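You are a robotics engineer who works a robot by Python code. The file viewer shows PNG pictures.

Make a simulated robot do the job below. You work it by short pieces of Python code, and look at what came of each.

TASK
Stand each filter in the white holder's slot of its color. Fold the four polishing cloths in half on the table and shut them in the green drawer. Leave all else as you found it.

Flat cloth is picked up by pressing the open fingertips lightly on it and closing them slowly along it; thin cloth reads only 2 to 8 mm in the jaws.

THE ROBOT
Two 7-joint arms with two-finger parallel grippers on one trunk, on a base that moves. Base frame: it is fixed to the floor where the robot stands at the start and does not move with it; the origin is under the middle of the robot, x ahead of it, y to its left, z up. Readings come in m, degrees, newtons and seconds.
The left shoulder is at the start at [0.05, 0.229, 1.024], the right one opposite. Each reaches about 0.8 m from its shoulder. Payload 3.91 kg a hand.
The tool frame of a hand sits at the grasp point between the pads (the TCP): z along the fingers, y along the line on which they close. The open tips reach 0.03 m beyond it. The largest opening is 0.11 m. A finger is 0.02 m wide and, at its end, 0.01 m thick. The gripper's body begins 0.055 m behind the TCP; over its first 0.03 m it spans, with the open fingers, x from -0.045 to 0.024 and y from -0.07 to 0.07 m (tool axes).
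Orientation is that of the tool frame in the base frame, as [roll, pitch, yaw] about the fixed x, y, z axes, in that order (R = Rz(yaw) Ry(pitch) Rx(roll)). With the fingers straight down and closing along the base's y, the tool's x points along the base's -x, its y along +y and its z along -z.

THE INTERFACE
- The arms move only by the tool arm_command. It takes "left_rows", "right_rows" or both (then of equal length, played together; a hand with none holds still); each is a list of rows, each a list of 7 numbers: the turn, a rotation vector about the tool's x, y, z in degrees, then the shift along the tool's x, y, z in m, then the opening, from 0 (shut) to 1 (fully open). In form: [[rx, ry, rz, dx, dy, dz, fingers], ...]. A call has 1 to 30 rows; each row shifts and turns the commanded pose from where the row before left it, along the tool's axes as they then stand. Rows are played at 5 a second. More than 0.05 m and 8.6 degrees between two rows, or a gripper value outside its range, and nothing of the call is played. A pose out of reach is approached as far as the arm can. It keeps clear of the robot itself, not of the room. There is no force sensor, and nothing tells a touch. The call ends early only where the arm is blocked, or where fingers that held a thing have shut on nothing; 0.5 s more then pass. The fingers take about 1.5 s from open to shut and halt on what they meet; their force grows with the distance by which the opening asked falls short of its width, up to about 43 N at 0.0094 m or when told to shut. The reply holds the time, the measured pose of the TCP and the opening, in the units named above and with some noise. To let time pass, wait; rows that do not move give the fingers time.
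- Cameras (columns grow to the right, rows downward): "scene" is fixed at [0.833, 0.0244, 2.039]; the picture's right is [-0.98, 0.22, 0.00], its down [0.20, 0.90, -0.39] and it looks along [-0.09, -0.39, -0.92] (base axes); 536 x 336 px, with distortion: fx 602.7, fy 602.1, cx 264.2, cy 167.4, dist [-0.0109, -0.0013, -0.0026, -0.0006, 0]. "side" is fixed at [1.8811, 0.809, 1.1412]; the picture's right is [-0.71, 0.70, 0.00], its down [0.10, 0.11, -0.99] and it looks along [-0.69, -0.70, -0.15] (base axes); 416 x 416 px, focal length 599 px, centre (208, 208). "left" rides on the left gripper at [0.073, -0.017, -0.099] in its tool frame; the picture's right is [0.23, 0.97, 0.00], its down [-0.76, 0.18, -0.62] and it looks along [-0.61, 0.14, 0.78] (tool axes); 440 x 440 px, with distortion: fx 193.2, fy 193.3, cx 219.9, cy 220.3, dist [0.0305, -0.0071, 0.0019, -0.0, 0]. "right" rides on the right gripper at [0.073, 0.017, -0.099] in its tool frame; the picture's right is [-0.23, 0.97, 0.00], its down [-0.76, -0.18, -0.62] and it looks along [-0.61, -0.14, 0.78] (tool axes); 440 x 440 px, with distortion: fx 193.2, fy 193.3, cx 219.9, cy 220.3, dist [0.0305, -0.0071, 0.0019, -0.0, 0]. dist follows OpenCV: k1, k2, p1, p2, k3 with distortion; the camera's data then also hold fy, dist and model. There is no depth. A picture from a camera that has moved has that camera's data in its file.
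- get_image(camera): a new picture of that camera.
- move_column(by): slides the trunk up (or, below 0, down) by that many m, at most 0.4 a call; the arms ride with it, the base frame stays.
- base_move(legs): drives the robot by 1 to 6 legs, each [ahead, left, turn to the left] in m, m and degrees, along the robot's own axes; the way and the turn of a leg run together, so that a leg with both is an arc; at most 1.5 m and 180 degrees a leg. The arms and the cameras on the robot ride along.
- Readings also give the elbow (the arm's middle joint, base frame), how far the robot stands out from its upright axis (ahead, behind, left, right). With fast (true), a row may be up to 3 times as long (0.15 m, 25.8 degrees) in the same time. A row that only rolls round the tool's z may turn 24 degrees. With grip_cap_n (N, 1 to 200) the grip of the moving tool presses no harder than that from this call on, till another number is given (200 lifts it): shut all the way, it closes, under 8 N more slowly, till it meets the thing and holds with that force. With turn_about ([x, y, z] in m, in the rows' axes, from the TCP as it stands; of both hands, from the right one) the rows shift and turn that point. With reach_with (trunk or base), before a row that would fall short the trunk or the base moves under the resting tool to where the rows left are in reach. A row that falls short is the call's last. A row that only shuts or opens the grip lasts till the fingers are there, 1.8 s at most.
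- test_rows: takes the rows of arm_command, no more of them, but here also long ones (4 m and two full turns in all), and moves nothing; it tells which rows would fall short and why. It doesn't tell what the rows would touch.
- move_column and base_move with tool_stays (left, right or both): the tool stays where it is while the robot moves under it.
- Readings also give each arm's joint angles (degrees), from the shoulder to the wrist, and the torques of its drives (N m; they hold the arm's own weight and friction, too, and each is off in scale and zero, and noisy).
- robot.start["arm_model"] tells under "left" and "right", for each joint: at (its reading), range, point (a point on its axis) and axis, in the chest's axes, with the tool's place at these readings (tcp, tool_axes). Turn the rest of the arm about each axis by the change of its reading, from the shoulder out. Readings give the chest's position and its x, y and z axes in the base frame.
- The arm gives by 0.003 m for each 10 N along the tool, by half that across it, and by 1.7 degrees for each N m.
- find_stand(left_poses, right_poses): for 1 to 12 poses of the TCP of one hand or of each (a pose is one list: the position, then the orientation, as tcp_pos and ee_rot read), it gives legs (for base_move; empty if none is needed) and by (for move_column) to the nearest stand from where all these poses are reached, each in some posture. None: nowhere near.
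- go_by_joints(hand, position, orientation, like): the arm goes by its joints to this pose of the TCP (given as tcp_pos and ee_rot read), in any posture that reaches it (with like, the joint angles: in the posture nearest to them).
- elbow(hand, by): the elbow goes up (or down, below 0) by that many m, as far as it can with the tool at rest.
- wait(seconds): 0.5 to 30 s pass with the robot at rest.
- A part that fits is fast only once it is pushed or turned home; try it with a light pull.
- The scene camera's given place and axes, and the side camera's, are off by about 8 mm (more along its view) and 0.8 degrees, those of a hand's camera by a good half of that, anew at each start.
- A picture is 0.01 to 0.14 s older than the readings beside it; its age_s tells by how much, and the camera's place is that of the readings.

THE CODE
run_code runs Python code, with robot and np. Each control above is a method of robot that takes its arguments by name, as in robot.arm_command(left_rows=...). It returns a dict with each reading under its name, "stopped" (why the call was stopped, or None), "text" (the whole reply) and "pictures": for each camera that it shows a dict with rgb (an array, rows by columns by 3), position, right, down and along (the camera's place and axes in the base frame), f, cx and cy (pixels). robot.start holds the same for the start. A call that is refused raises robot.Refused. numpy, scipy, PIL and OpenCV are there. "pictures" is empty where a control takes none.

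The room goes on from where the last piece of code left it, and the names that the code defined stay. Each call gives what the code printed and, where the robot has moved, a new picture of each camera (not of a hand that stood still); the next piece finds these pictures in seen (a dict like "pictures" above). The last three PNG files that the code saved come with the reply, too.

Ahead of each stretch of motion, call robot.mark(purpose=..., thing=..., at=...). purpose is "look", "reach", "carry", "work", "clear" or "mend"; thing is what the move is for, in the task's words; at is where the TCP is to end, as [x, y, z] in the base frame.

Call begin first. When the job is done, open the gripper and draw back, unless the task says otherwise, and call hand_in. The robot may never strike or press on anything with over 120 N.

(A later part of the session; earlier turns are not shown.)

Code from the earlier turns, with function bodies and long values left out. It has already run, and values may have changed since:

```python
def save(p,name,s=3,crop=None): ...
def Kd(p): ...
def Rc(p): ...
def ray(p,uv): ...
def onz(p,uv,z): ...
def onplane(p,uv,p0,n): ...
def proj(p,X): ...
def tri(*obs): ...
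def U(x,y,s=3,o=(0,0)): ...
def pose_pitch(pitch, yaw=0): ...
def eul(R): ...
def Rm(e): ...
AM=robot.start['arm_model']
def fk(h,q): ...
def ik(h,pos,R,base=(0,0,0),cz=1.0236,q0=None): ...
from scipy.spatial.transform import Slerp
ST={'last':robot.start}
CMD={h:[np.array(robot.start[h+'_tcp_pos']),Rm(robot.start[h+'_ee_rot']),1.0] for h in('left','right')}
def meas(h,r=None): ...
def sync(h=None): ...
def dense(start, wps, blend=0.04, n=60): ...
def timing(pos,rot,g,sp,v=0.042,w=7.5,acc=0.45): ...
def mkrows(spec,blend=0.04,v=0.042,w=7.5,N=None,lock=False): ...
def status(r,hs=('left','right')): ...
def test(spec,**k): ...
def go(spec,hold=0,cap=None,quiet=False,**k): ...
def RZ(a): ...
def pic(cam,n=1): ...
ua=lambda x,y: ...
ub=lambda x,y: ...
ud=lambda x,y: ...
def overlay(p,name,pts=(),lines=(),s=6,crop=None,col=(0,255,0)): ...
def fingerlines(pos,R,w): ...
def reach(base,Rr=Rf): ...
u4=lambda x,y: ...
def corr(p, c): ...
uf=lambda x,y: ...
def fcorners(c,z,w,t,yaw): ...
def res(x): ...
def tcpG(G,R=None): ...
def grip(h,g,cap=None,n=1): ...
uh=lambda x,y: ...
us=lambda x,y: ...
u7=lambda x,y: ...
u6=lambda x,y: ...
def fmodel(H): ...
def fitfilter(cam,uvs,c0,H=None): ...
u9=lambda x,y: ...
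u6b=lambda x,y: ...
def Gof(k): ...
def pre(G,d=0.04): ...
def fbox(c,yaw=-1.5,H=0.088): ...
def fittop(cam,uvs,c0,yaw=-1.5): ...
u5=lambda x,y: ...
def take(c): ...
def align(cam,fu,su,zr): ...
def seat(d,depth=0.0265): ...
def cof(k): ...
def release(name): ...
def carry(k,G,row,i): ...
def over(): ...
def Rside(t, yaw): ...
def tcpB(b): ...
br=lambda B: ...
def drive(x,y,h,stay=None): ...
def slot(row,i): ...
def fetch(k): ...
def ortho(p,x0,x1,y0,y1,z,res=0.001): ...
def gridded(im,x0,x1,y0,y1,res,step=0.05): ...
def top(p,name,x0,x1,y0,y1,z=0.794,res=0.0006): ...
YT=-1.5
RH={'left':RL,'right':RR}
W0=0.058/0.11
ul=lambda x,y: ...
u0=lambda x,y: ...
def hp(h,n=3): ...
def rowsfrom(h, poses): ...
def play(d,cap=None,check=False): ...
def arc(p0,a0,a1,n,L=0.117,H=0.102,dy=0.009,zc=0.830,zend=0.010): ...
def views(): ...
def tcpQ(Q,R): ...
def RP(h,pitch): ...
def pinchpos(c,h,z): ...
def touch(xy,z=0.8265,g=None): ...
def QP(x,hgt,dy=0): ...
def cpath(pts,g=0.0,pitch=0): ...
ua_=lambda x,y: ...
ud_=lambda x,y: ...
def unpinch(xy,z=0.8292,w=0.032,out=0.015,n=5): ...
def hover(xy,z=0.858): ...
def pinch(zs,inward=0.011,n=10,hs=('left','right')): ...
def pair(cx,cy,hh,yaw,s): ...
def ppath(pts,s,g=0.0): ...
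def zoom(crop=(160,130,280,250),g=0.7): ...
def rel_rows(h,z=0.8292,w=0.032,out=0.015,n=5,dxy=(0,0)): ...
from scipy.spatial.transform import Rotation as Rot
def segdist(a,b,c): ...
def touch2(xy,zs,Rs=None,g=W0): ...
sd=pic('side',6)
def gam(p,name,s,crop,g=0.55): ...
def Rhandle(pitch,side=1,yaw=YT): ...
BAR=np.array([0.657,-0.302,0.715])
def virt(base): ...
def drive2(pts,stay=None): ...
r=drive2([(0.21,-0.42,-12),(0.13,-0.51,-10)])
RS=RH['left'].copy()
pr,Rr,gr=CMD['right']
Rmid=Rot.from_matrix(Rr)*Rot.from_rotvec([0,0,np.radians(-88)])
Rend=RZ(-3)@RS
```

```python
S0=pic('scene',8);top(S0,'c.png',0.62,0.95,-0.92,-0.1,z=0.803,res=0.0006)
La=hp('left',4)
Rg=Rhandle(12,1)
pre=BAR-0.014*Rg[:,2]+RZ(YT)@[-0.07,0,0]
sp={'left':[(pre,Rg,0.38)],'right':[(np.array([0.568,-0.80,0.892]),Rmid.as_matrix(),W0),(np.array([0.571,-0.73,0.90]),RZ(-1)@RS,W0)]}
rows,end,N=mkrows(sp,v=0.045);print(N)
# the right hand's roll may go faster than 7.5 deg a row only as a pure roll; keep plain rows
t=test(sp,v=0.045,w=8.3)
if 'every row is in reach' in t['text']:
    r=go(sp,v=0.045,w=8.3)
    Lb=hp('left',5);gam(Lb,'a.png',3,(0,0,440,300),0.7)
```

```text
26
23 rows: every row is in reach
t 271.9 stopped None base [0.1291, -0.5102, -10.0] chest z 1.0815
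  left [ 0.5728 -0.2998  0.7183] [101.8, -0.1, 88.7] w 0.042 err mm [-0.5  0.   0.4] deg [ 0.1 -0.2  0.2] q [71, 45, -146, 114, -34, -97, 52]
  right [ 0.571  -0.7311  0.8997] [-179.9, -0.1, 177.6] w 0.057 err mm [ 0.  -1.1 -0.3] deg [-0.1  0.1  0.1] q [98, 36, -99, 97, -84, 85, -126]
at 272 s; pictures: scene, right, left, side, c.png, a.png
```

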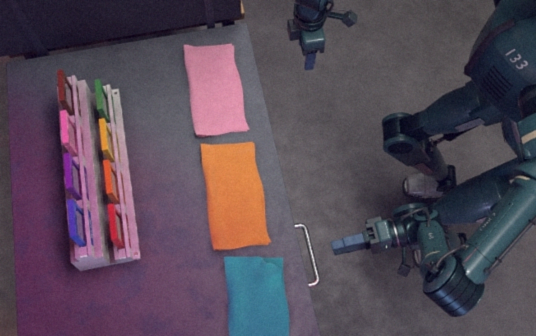

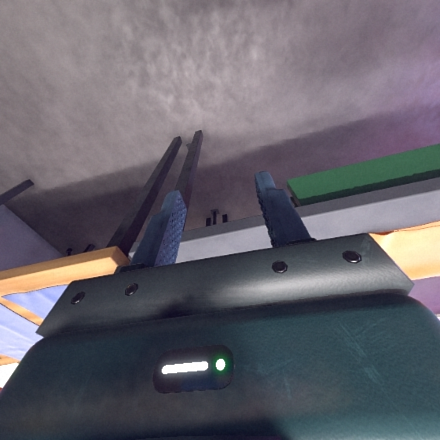

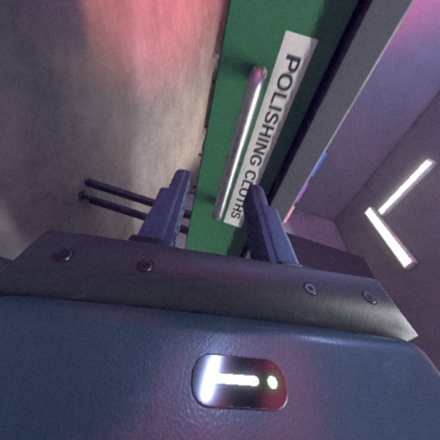

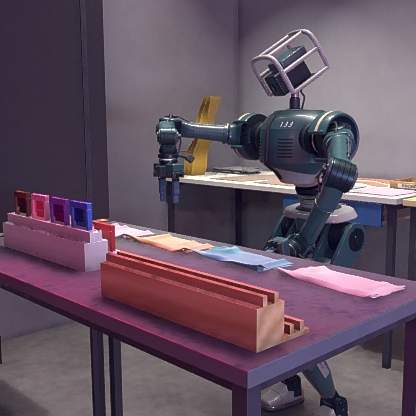

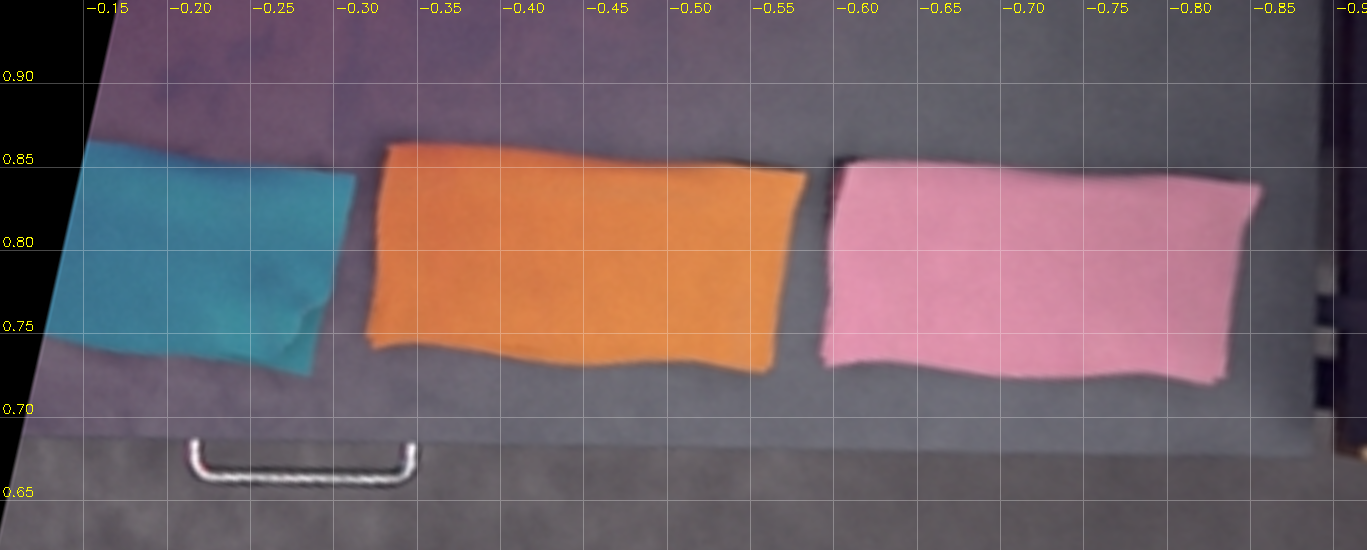

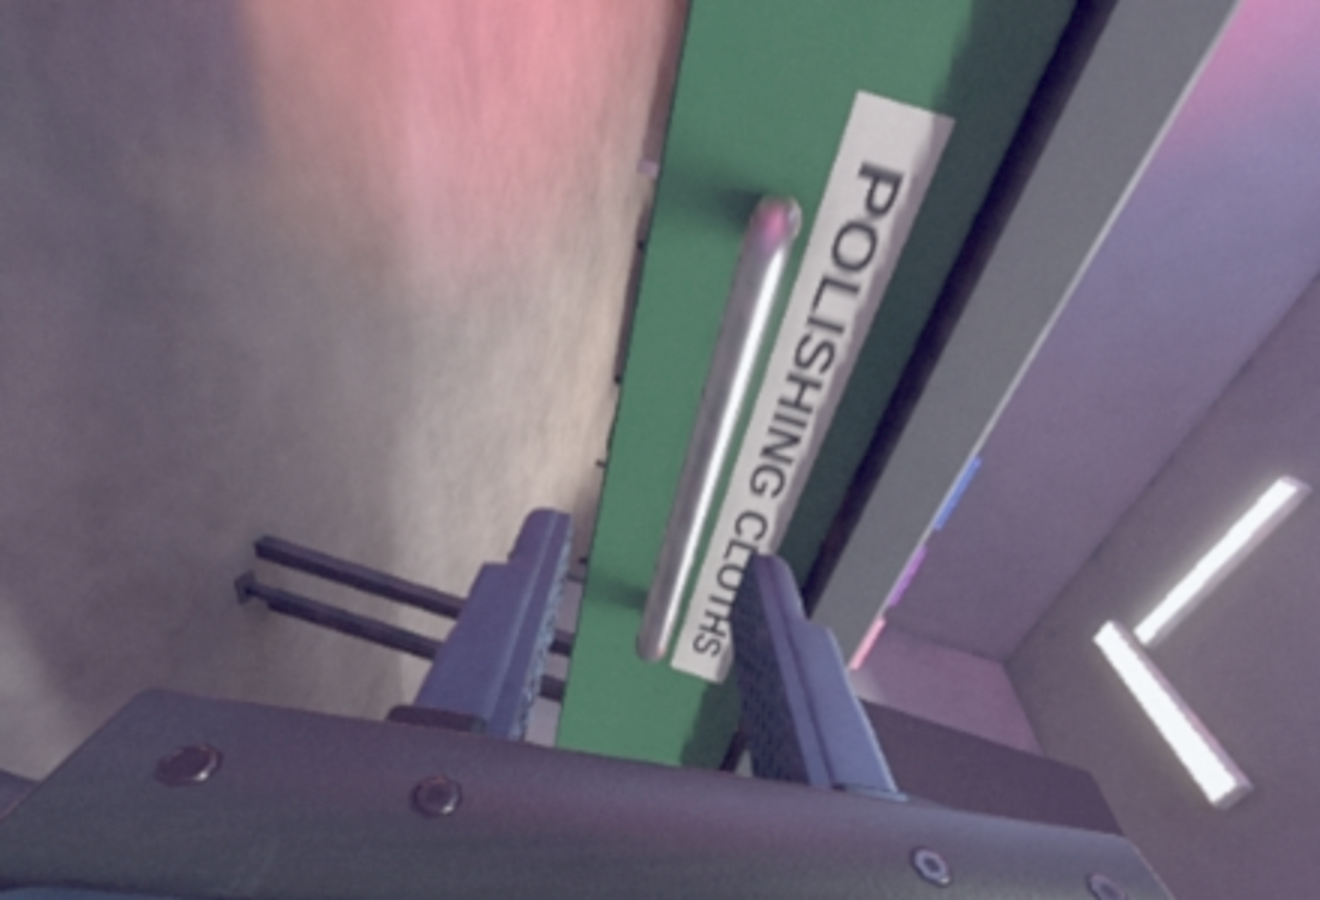

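```python
n=RZ(YT)@np.array([1,0,0.])
for nm,uv,x in [('bar a',U(765,270),0.657),('bar m',U(715,440),0.657),('bar b',U(665,610),0.657),('end L',U(778,205),0.657),('end R',U(652,658),0.657),
   ('front bottom',U(670,120),0.686),('front bottom',U(590,570),0.686),('front top',U(1040,75),0.686),('front top',U(850,480),0.686),
   ('table under',U(1075,75),0.686),('table top',U(1190,75),0.686),('table top',U(960,470),0.686),('label',U(860,92),0.686),('label',U(955,118),0.686),('label',U(672,668),0.686),('label',U(722,683),0.686)]:
    print(nm,np.round(onplane(Lb,uv,[x,-0.30,0.7],n),4))
gam(La,'b.png',8,(320,230,440,300),0.7)
Sx=pic('scene',5)
print(tri((Lb,U(715,440)),(Sx,(311,256))))
```

```text
bar a [ 0.6586 -0.238   0.7161]
bar m [ 0.6575 -0.2809  0.7156]
bar b [ 0.6559 -0.3434  0.7149]
end L [ 0.659  -0.2253  0.7148]
end R [ 0.6553 -0.3662  0.715 ]
front bottom [ 0.6882 -0.215   0.6795]
front bottom [ 0.6846 -0.3547  0.6788]
front top [ 0.6889 -0.1898  0.7646]
front top [ 0.6863 -0.2898  0.7628]
table under [ 0.6889 -0.1883  0.772 ]
table top [ 0.689  -0.1837  0.7957]
table top [ 0.6866 -0.2769  0.7945]
label [ 0.6886 -0.2004  0.7255]
label [ 0.6886 -0.2003  0.7498]
label [ 0.6836 -0.3911  0.7236]
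label [ 0.6836 -0.3907  0.7472]
(array([ 0.6561, -0.2877,  0.7174]), [0.0071, 0.0071])
at 272 s; pictures: b.png
```

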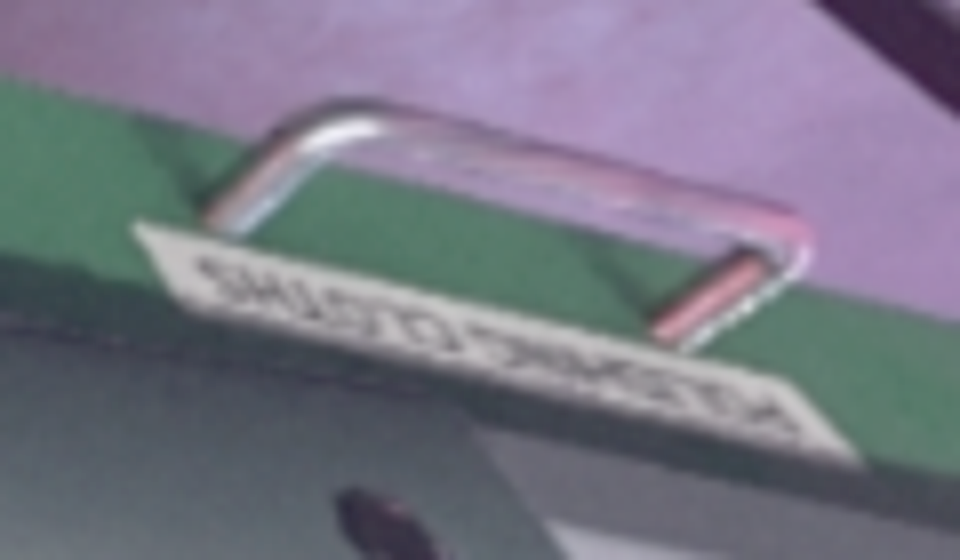

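```python
BAR=np.array([0.657,-0.299,0.7153]);G=BAR-0.014*Rg[:,2];PD=RZ(-1.0)@np.array([-1,0,0.])
robot.mark(purpose='reach',thing='green drawer handle',at=G.round(3).tolist())
r=go({'left':[(G+0.02*PD,Rg,0.34,0.025),(G,Rg,0.28,0.012)]},blend=0.01)
r=grip('left',0.0,cap=200)
robot.mark(purpose='work',thing='green drawer',at=(G+0.22*PD).round(3).tolist())
if 0.005<r['left_grip_width']<0.016:
    r=go({'left':[(G+0.008*PD,Rg,0.0,0.004),(G+0.03*PD,Rg,0.0,0.011)]},blend=0.002)
Lb=hp('left',3);gam(Lb,'a.png',3,(0,0,440,300),0.7)
```

```text
t 273.3 stopped None base [0.1291, -0.5102, -10.0] chest z 1.0817
  left [ 0.6433 -0.2984  0.7184] [101.8, -0.1, 88.3] w 0.0311 err mm [-0.   0.2  0.2] deg [ 0.1 -0.2 -0.2] q [66, 51, -129, 105, -36, -79, 46]
t 274.1 stopped None base [0.1291, -0.5102, -10.0] chest z 1.0817
  left [ 0.6425 -0.2985  0.7162] [102.1, -0.3, 88.2] w 0.0115 err mm [-0.8  0.1 -2. ] deg [ 0.3  0.1 -0.3] q [66, 51, -129, 105, -36, -79, 46]
t 275.5 stopped None base [0.1291, -0.5102, -10.0] chest z 1.0814
  left [ 0.6148 -0.2984  0.7161] [102.1, -0.4, 88.2] w 0.0115 err mm [ 1.5 -0.3 -2.1] deg [ 0.4  0.1 -0.3] q [58, 54, -122, 109, -41, -81, 41]
at 276 s; pictures: scene, left, side, a.png
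```

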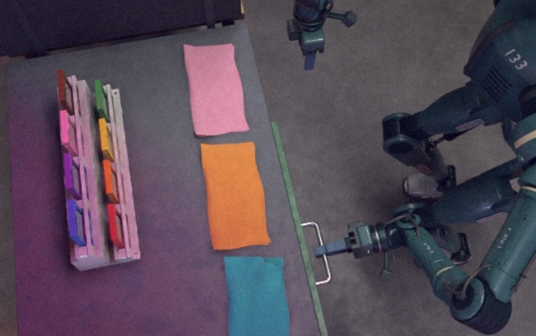

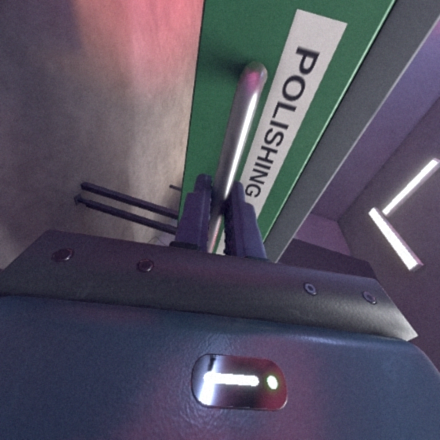

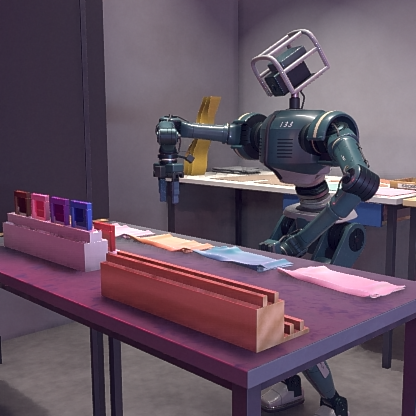

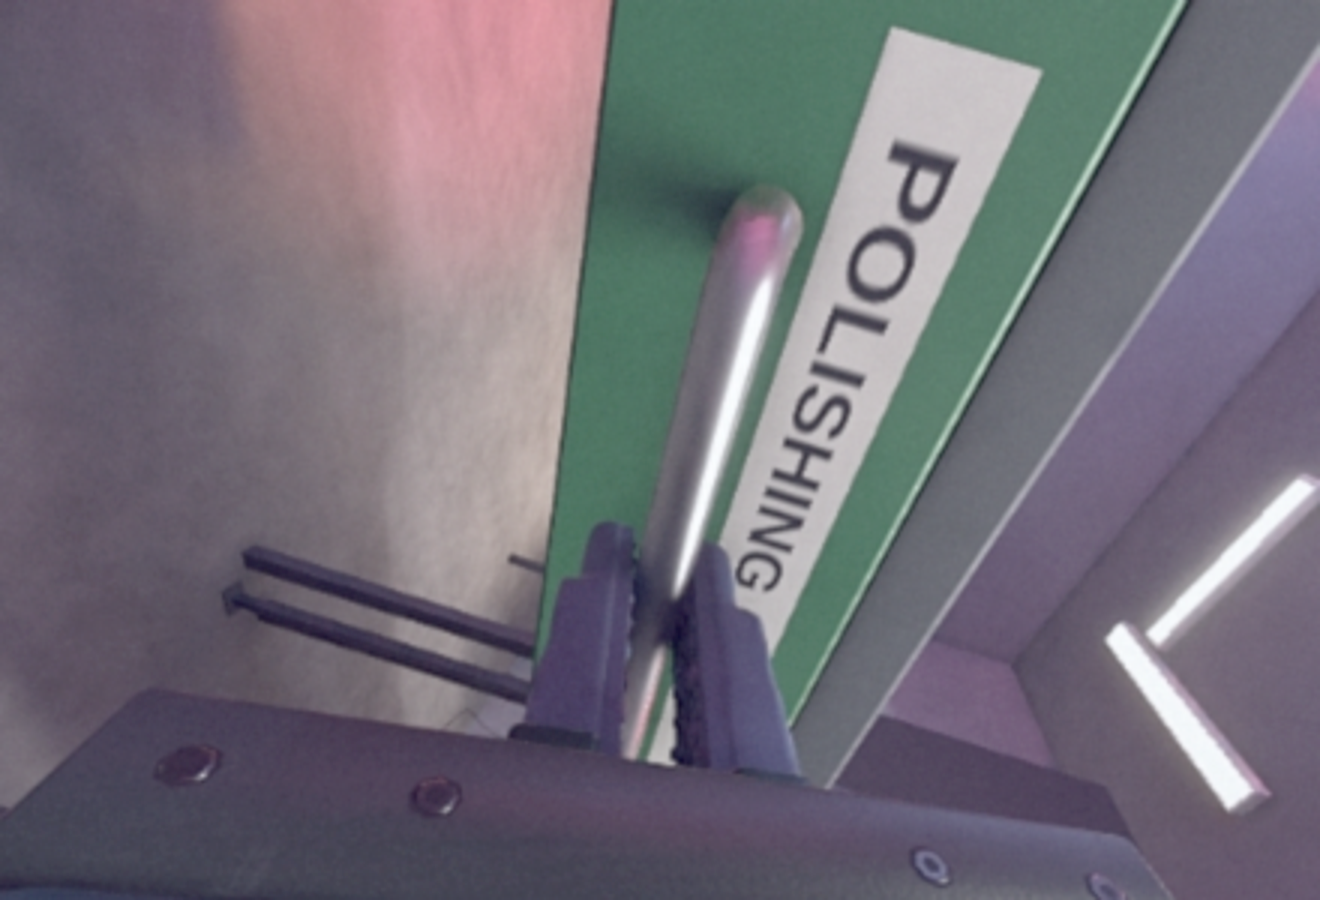

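```python
G[2]-=0.002
sp={'left':[(G+0.05*PD,Rg,0.0,0.016),(G+0.17*PD,Rg,0.0,0.022)]}
t=test(sp,blend=0.002)
if 'every row is in reach' in t['text']:
    r=go(sp,blend=0.002)
    Sx=pic('scene',5);top(Sx,'c.png',0.42,0.80,-0.72,-0.1,z=0.76,res=0.0005)
```

```text
8 rows: every row is in reach
t 277.5 stopped None base [0.1291, -0.5102, -10.0] chest z 1.0816
  left [ 0.4743 -0.2978  0.716 ] [101.9, -0.4, 88.1] w 0.0115 err mm [ 1.  -2.1 -0.2] deg [ 0.4 -0.1 -0.4] q [37, 58, -120, 121, -58, -97, 35]
at 278 s; pictures: scene, left, side, c.png
```

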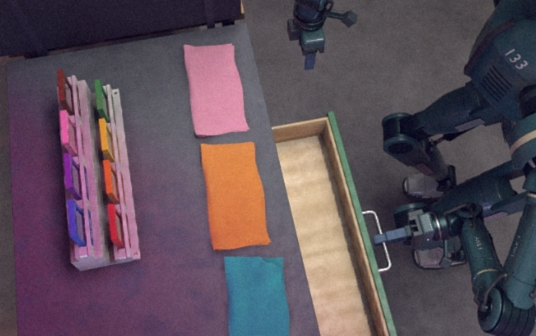

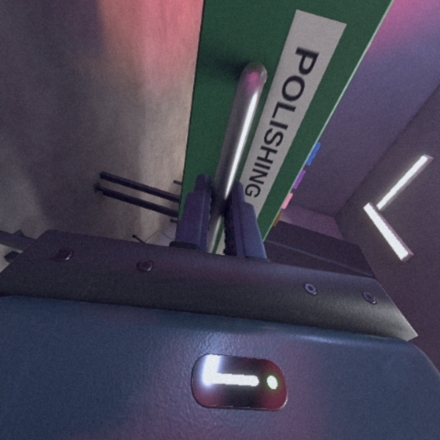

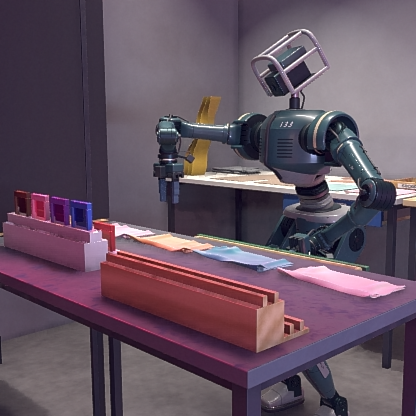

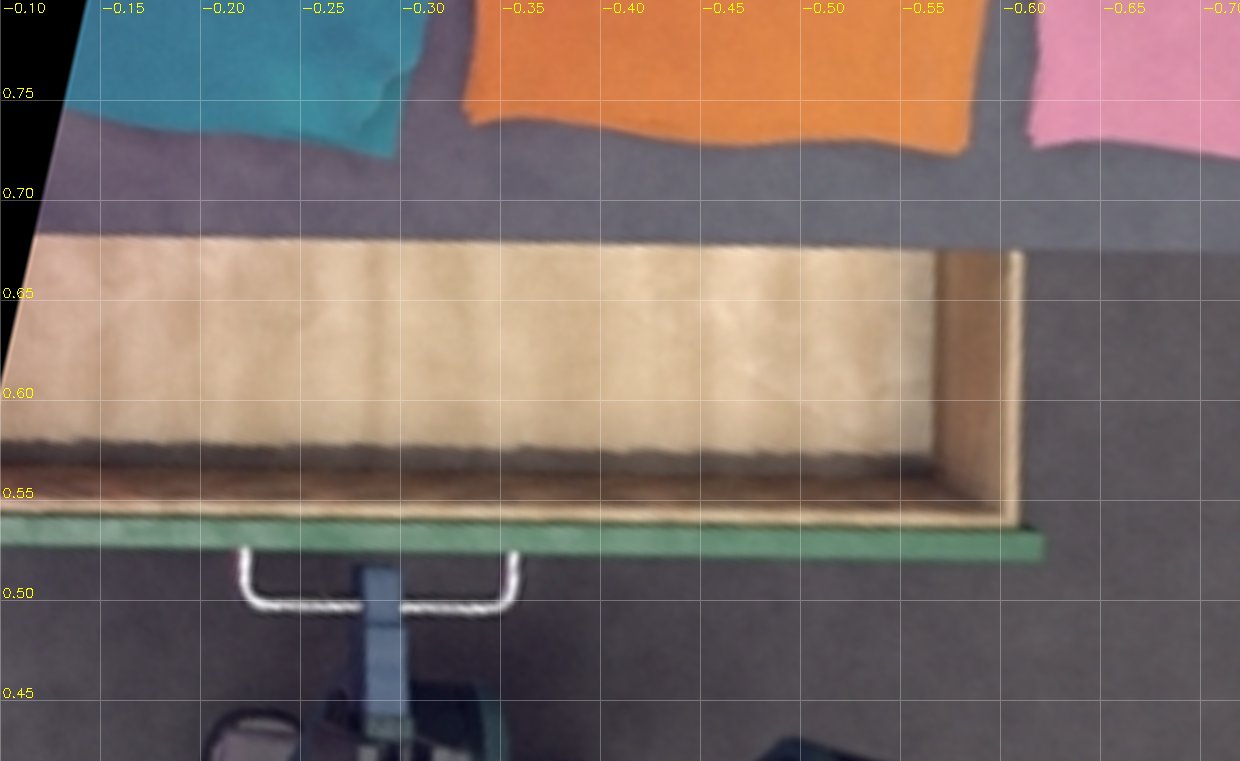

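```python
E=G+0.236*PD+[0,-0.002,0]
robot.mark(purpose='work',thing='green drawer',at=E.round(3).tolist())
sp={'left':[(G+0.215*PD+[0,-0.002,0],Rg,0.0,0.016),(E,Rg,0.0,0.008)]}
t=test(sp,blend=0.002)
if 'every row is in reach' in t['text']:
    r=go(sp,blend=0.002)
    Sx=pic('scene',5);top(Sx,'c.png',0.36,0.80,-0.72,-0.05,z=0.76,res=0.0006)
```

```text
6 rows: every row is in reach
t 279.1 stopped None base [0.1291, -0.5102, -10.0] chest z 1.0826
  left [ 0.4087 -0.2976  0.7162] [101.8, -0.4, 88.1] w 0.0115 err mm [ 1.4 -1.1 -0. ] deg [ 0.4 -0.2 -0.4] q [20, 58, -112, 123, -70, -101, 31]
at 279 s; pictures: scene, left, side, c.png
```

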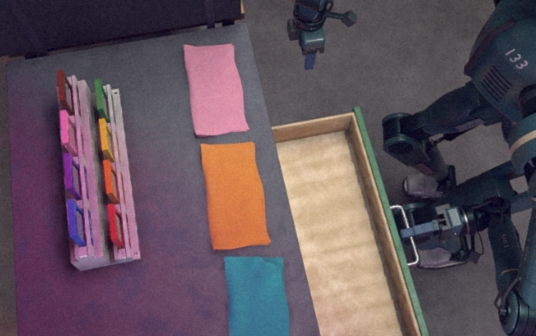

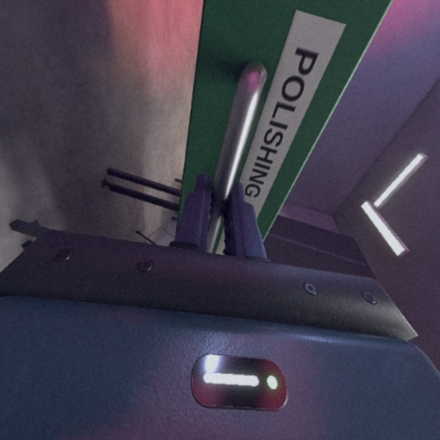

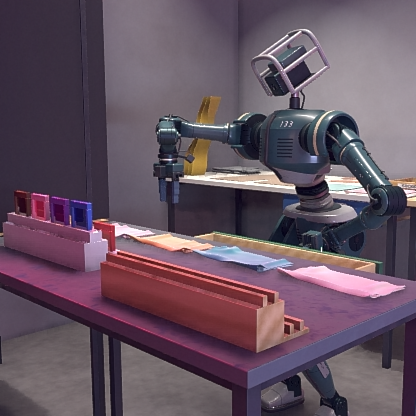

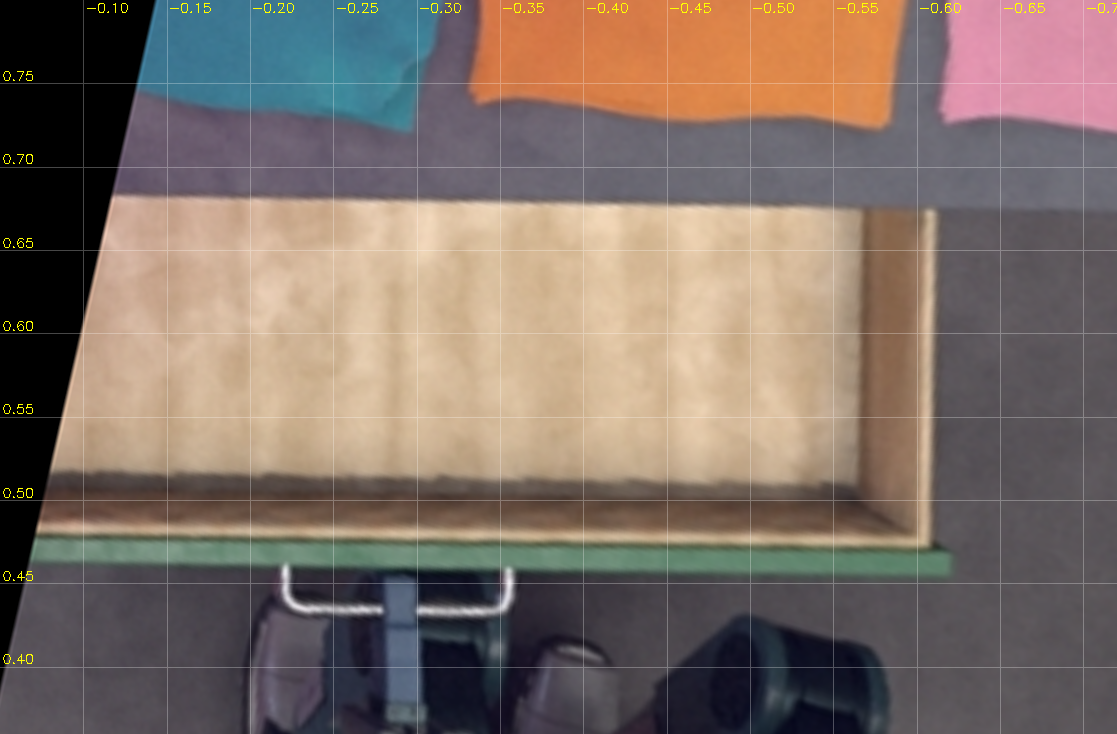

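```python
E=CMD['left'][0].copy()
Rv=RZ(1.5)@RS
def slerpR(A,B,f): return Slerp([0,1],Rot.from_matrix([A,B]))(f).as_matrix()
R0=Rhandle(0,1)
wp=[(E+0.006*PD,Rg,0.30,0.003),(E+0.032*PD,Rg,0.32,0.015),(np.array([0.385,-0.29,0.80]),R0,0.32),(np.array([0.45,-0.29,0.84]),R0,0.32),(np.array([0.56,-0.34,0.865]),slerpR(R0,Rv,0.17),0.4),(np.array([0.585,-0.45,0.885]),slerpR(R0,Rv,0.6),W0),(np.array([0.581,-0.535,0.90]),Rv,W0)]
rows,end,N=mkrows({'left':wp},v=0.042,w=8.3,blend=0.025);print(N)
t=robot.test_rows(left_rows=rows['left_rows'][:30]);print(t['text'])
```

```text
26
left hand would fall short: row 18, 19, 20, 21, 22, 23, 24, 25, 26 (row 18: the arm would meet the robot's body; short by 0.004 m and 2.0 degrees; another posture of the arm reaches the last pose; with reach_with the robot looks for a place from which the rows are in reach)
at 279 s; pictures: scene, side
```

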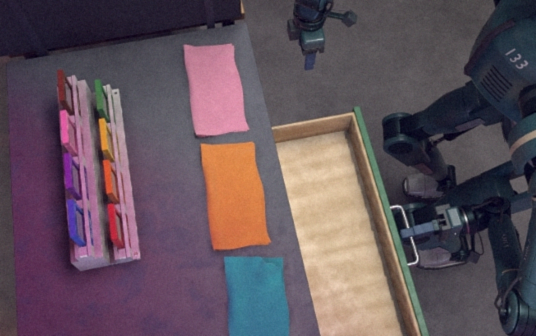

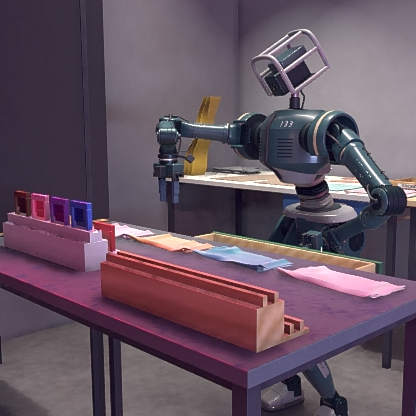

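```python
head=[(E+0.006*PD,Rg,0.30,0.003),(E+0.032*PD,Rg,0.32,0.015),(np.array([0.385,-0.28,0.80]),R0,0.32),(np.array([0.45,-0.27,0.84]),R0,0.32)]
A=np.array
var={
 'a':[(A([0.60,-0.28,0.865]),slerpR(R0,Rv,0.2),0.4),(A([0.61,-0.36,0.885]),slerpR(R0,Rv,0.7),W0),(A([0.581,-0.535,0.90]),Rv,W0)],
 'b':[(A([0.60,-0.26,0.865]),slerpR(R0,Rv,0.3),0.4),(A([0.60,-0.30,0.885]),Rv,W0),(A([0.581,-0.535,0.90]),Rv,W0)],
 'c':[(A([0.62,-0.30,0.88]),slerpR(R0,Rv,0.15),0.4),(A([0.65,-0.42,0.90]),slerpR(R0,Rv,0.6),W0),(A([0.60,-0.535,0.90]),Rv,W0)],
 'd':[(A([0.55,-0.20,0.865]),slerpR(R0,Rv,0.3),0.4),(A([0.57,-0.26,0.885]),Rv,W0),(A([0.581,-0.535,0.90]),Rv,W0)],
}
for k,v_ in var.items():
    rows,end,N=mkrows({'left':head+v_},v=0.048,w=8.4,blend=0.025)
    t=robot.test_rows(left_rows=rows['left_rows'][:30]);print(k,N,t['text'][:260])
```

```text
a 25 every row is in reach
b 30 every row is in reach
c 27 every row is in reach
d 31 left hand would fall short: row 11, 12, 13, 14, 15, 16, 17, 18, 19, 20, 21, 22, 23, 24, 28, 29, 30 (row 11: joint 4 at its end (1 is at the shoulder); short by 0.009 m and 3.0 degrees; another posture of the arm reaches the last pose; with reach_with the robot
at 279 s; pictures: scene, side
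```

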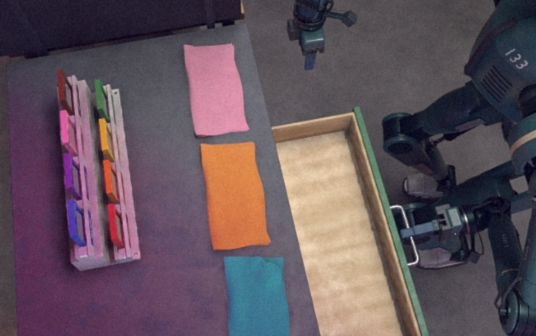

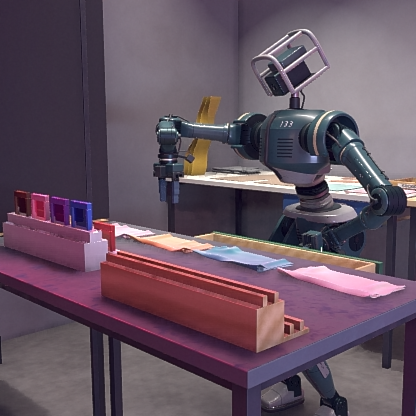

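```python
robot.mark(purpose='clear',thing='green drawer handle',at=[0.581,-0.535,0.90])
r=grip('left',0.30)
sp={'left':head[1:]+var['a']}
rows,end,N=mkrows(sp,v=0.044,w=8.4,blend=0.02);t=robot.test_rows(**rows);print(N,t['text'][:200])
if 'every row is in reach' in t['text']:
    r=go(sp,v=0.044,w=8.4,blend=0.02);print(r['left_elbow'],r['right_elbow'])
    La=hp('left',5);gam(La,'a.png',3,(0,0,440,300),0.8)
    Sx=pic('scene',5);top(Sx,'c.png',0.36,0.80,-0.72,-0.05,z=0.76,res=0.0006)
```

```text
t 280.3 stopped None base [0.1291, -0.5101, -10.0] chest z 1.0826
  left [ 0.4071 -0.2961  0.7164] [101.8, 0.1, 88.6] w 0.0325 err mm [-0.2  0.4  0.2] deg [-0.1 -0.2  0.1] q [20, 58, -112, 123, -70, -101, 32]
23 every row is in reach
t 285.4 stopped None base [0.1291, -0.5102, -10.0] chest z 1.0823
  left [ 0.5804 -0.5363  0.9008] [-179.9, 0.0, -180.0] w 0.0581 err mm [-0.6 -1.3  0.8] deg [-0.1 -0.   0. ] q [82, 22, -78, 96, 83, -100, 82]
[0.5211, -0.2449, 1.0431] [0.3679, -0.951, 1.1149]
at 285 s; pictures: scene, left, side, a.png, c.png
```

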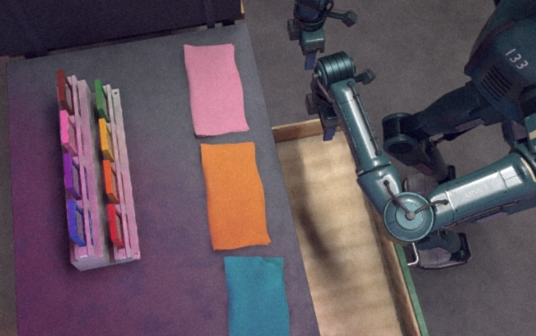

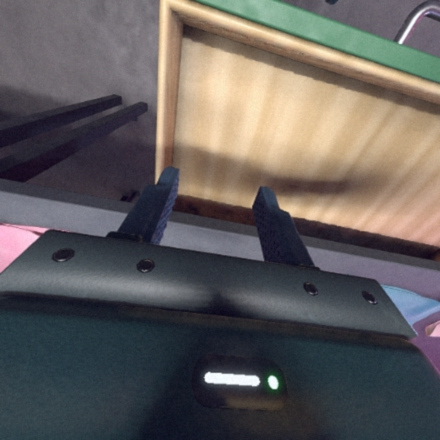

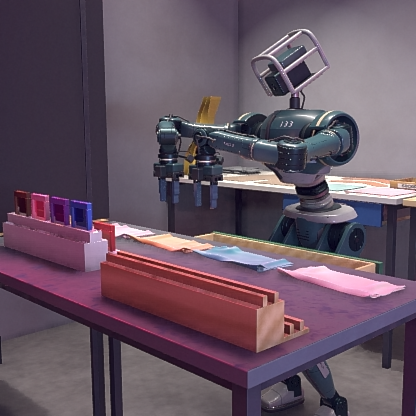

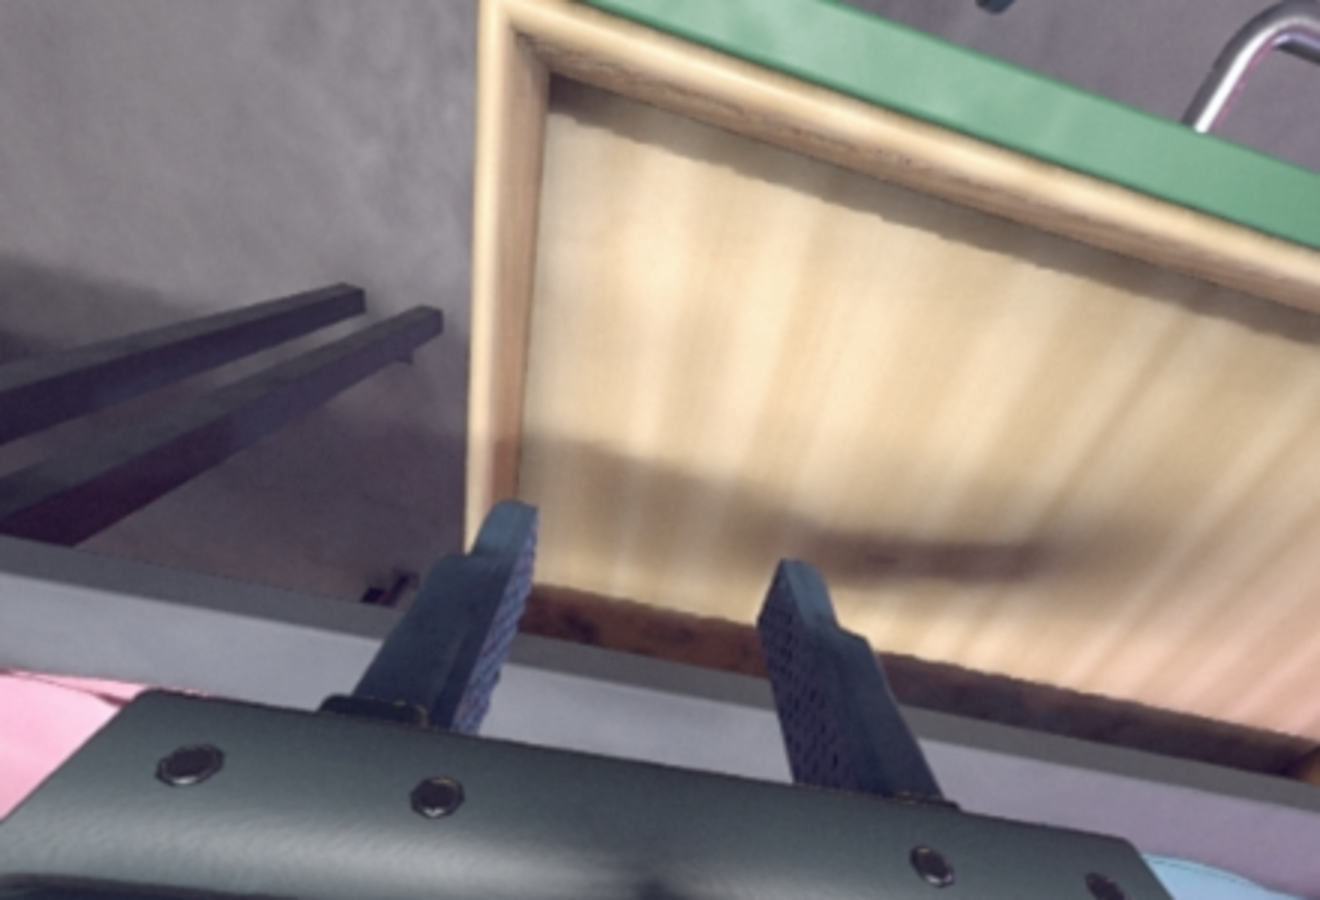

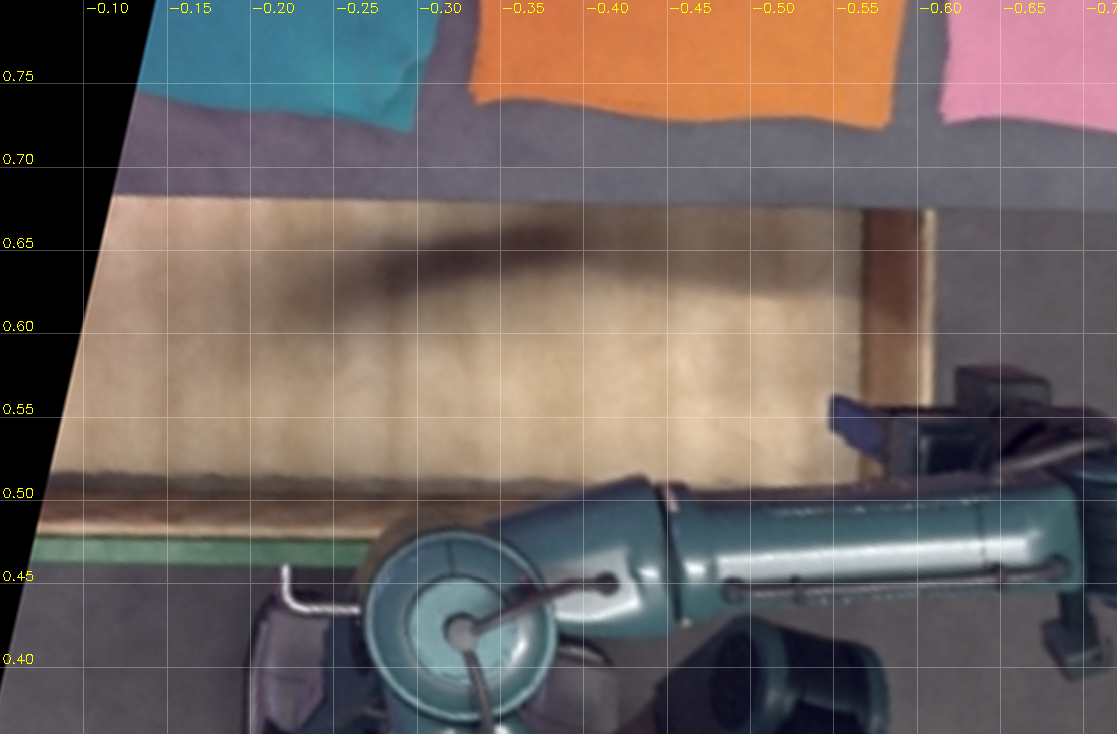

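```python
for nm,uv,z in [('floor corner FR',U(550,74),0.687),('top corner FR',U(517,36),0.757),('floor far R',U(520,500),0.687),('floor back',U(600,592),0.687),('floor back L',U(1297,765),0.687),('floor front',U(1200,290),0.687),('front top outer',U(1190,122),0.763)]:
    print(nm,np.round(onz(La,uv,z),4))
Sx2=pic('scene',3)
# floor corner seen by the scene camera before the arm covered it
print(tri((La,U(550,74)),(Sx,proj(Sx,[0.499,-0.567,0.76])[0])))
sd=pic('side',6);b0=ST['last']['robot x, y, heading']
W=lambda x,y,z:RZ(b0[2])@[x,y,0]+[b0[0],b0[1],z]
lines=[[W(x,0.07,0.68),W(x,0.19,0.68),W(x,0.19,0.76),W(x,0.07,0.76),W(x,0.07,0.68)] for x in(0.0,0.06)]
overlay(sd,'a.png',lines=lines,s=8,crop=(255,190,385,290))
lines=[[W(x,0.07,0.715),W(x,0.19,0.715)] for x in(-0.05,0.0,0.05,0.1)]
Sg=dict(Sx2);Sg['rgb']=(255*(Sx2['rgb']/255.)**0.6).astype(np.uint8)
overlay(Sg,'b.png',lines=lines,s=6,crop=(370,90,536,290))
```

```text
floor corner FR [ 0.4868 -0.5989  0.687 ]
top corner FR [ 0.4868 -0.5977  0.757 ]
floor far R [ 0.6572 -0.598   0.687 ]
floor back [ 0.7066 -0.5449  0.687 ]
floor back L [0.7403 0.0057 0.687 ]
floor front [ 0.4914 -0.309   0.687 ]
front top outer [ 0.4616 -0.4037  0.763 ]
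(array([ 0.4858, -0.5953,  0.7015]), [0.0025, 0.0025])
at 285 s; pictures: a.png, b.png
```

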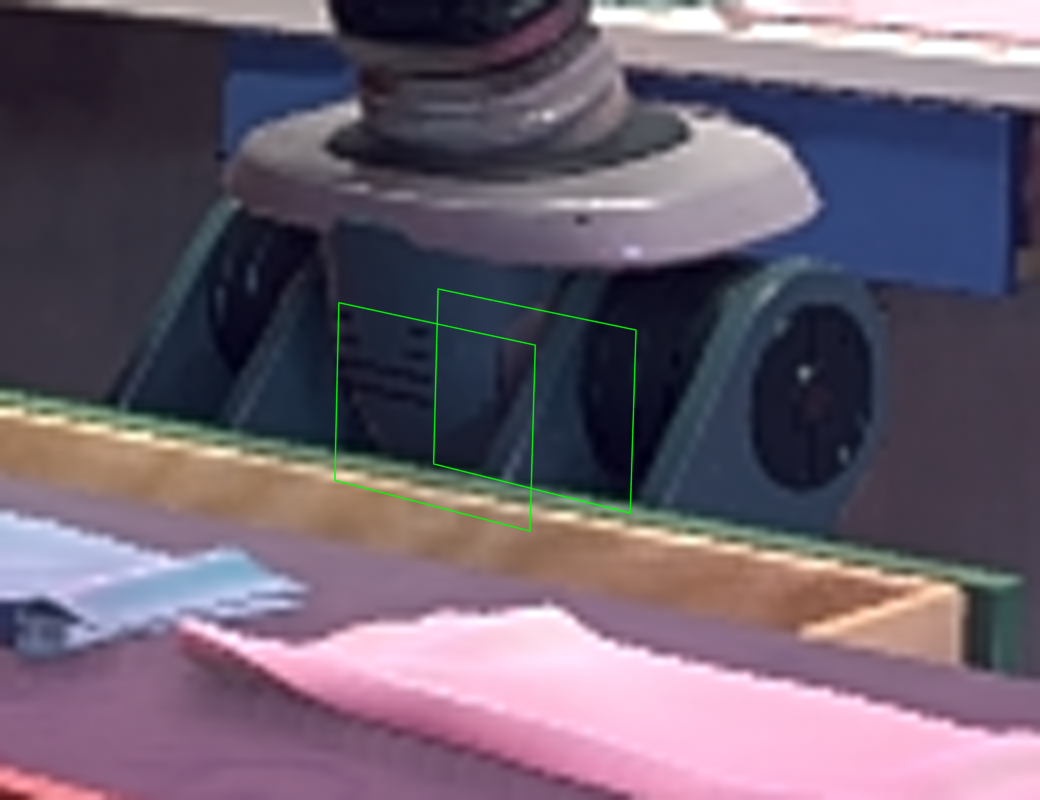

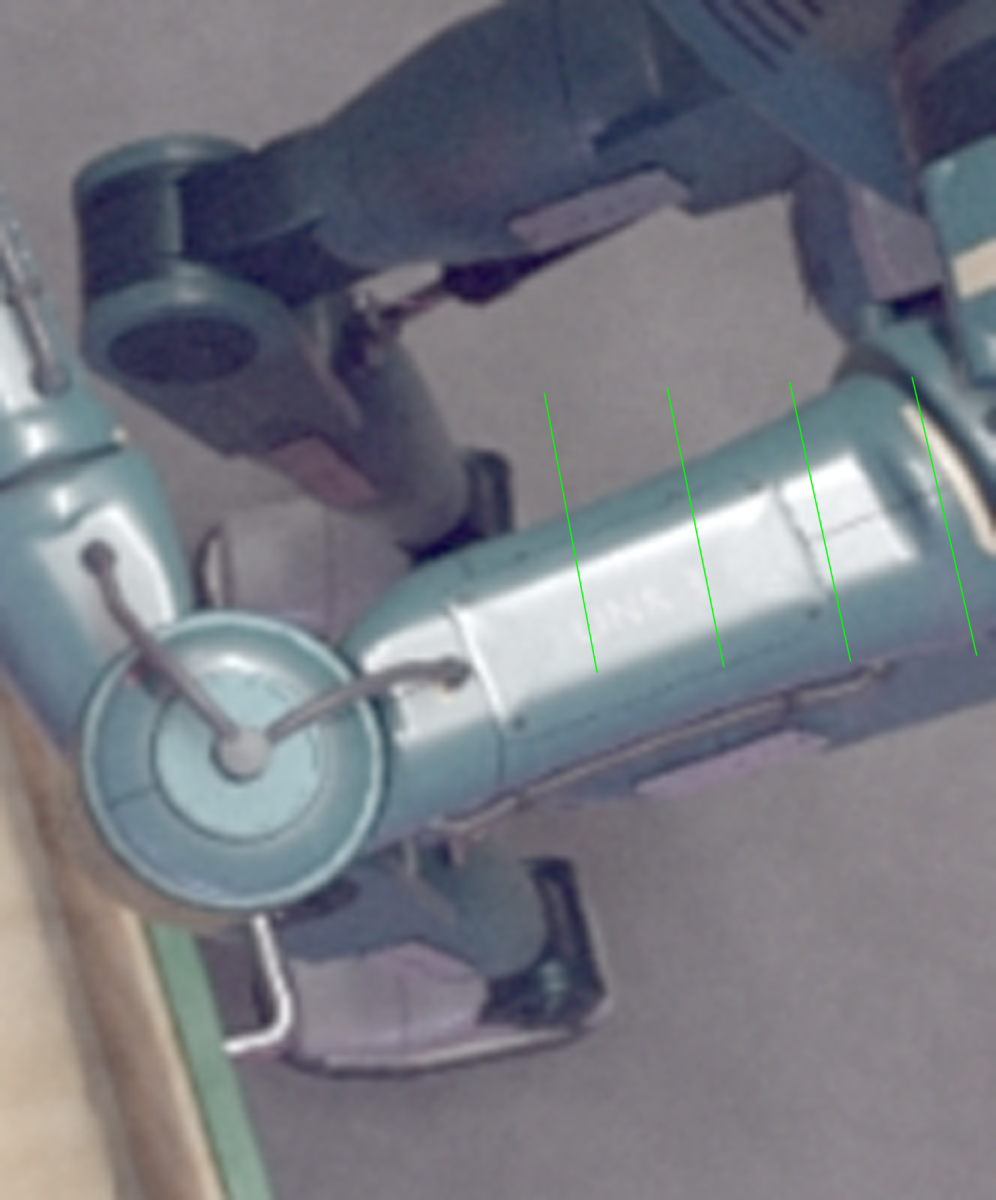

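```python
RH={'left':RS.copy(),'right':RS.copy()}
robot.mark(purpose='reach',thing='right pink polishing cloth',at=[0.850,-0.633,0.866])
r=drive2([(0.335,-0.42,-18)]);print(r['right_elbow'])
Rs={h:RZ(-3-YT)@RS for h in RH}
xy={'left':[0.846,-0.633],'right':[0.828,-0.815]}
sp={h:[(np.r_[xy[h],0.885]+[-0.02,0.025,0],Rs[h],W0),(np.r_[xy[h],0.868],Rs[h],W0,0.018)] for h in xy}
t=test(sp,lock=True,v=0.035)
if 'every row is in reach' in t['text'] and not r['stopped']:
    r=go(sp,lock=True,v=0.035,hold=1);print(r['right_elbow'],r['left_elbow'])
    a,b=views()
    top(a,'b.png',0.72,0.90,-0.78,-0.55,z=0.806,res=0.00025);top(b,'c.png',0.70,0.88,-0.92,-0.69,z=0.806,res=0.00025)
```

```text
t 295.0 stopped None base [0.3343, -0.419, -17.7] chest z 1.0821
  left [ 0.7775 -0.5086  0.9005] [-179.9, -0.1, 171.8] w 0.0581 err mm [0. 0. 0.] deg [0. 0. 0.] q [82, 22, -78, 96, 83, -100, 82]
  right [ 0.7404 -0.701   0.8997] [-179.9, -0.2, 169.5] w 0.057 err mm [0. 0. 0.] deg [0. 0. 0.] q [98, 36, -99, 97, -84, 85, -126]
[0.508, -0.89, 1.1151]
8 rows: every row is in reach
t 297.2 stopped None base [0.3339, -0.4191, -17.7] chest z 1.0823
  left [ 0.8452 -0.633   0.868 ] [179.8, 0.2, 176.6] w 0.0581 err mm [-0.8  0.   0. ] deg [ 0.2 -0.2 -0.4] q [83, -5, -80, 48, 77, -93, 67]
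  right [ 0.8272 -0.8154  0.8685] [-179.9, 0.1, 176.8] w 0.057 err mm [-0.8 -0.4  0.5] deg [-0.1 -0.1 -0.2] q [92, 30, -98, 62, -85, 84, -162]
[0.5328, -0.8699, 1.088] [0.726, -0.358, 1.0469]
at 297 s; pictures: scene, right, left, side, a.png, b.png, c.png
```

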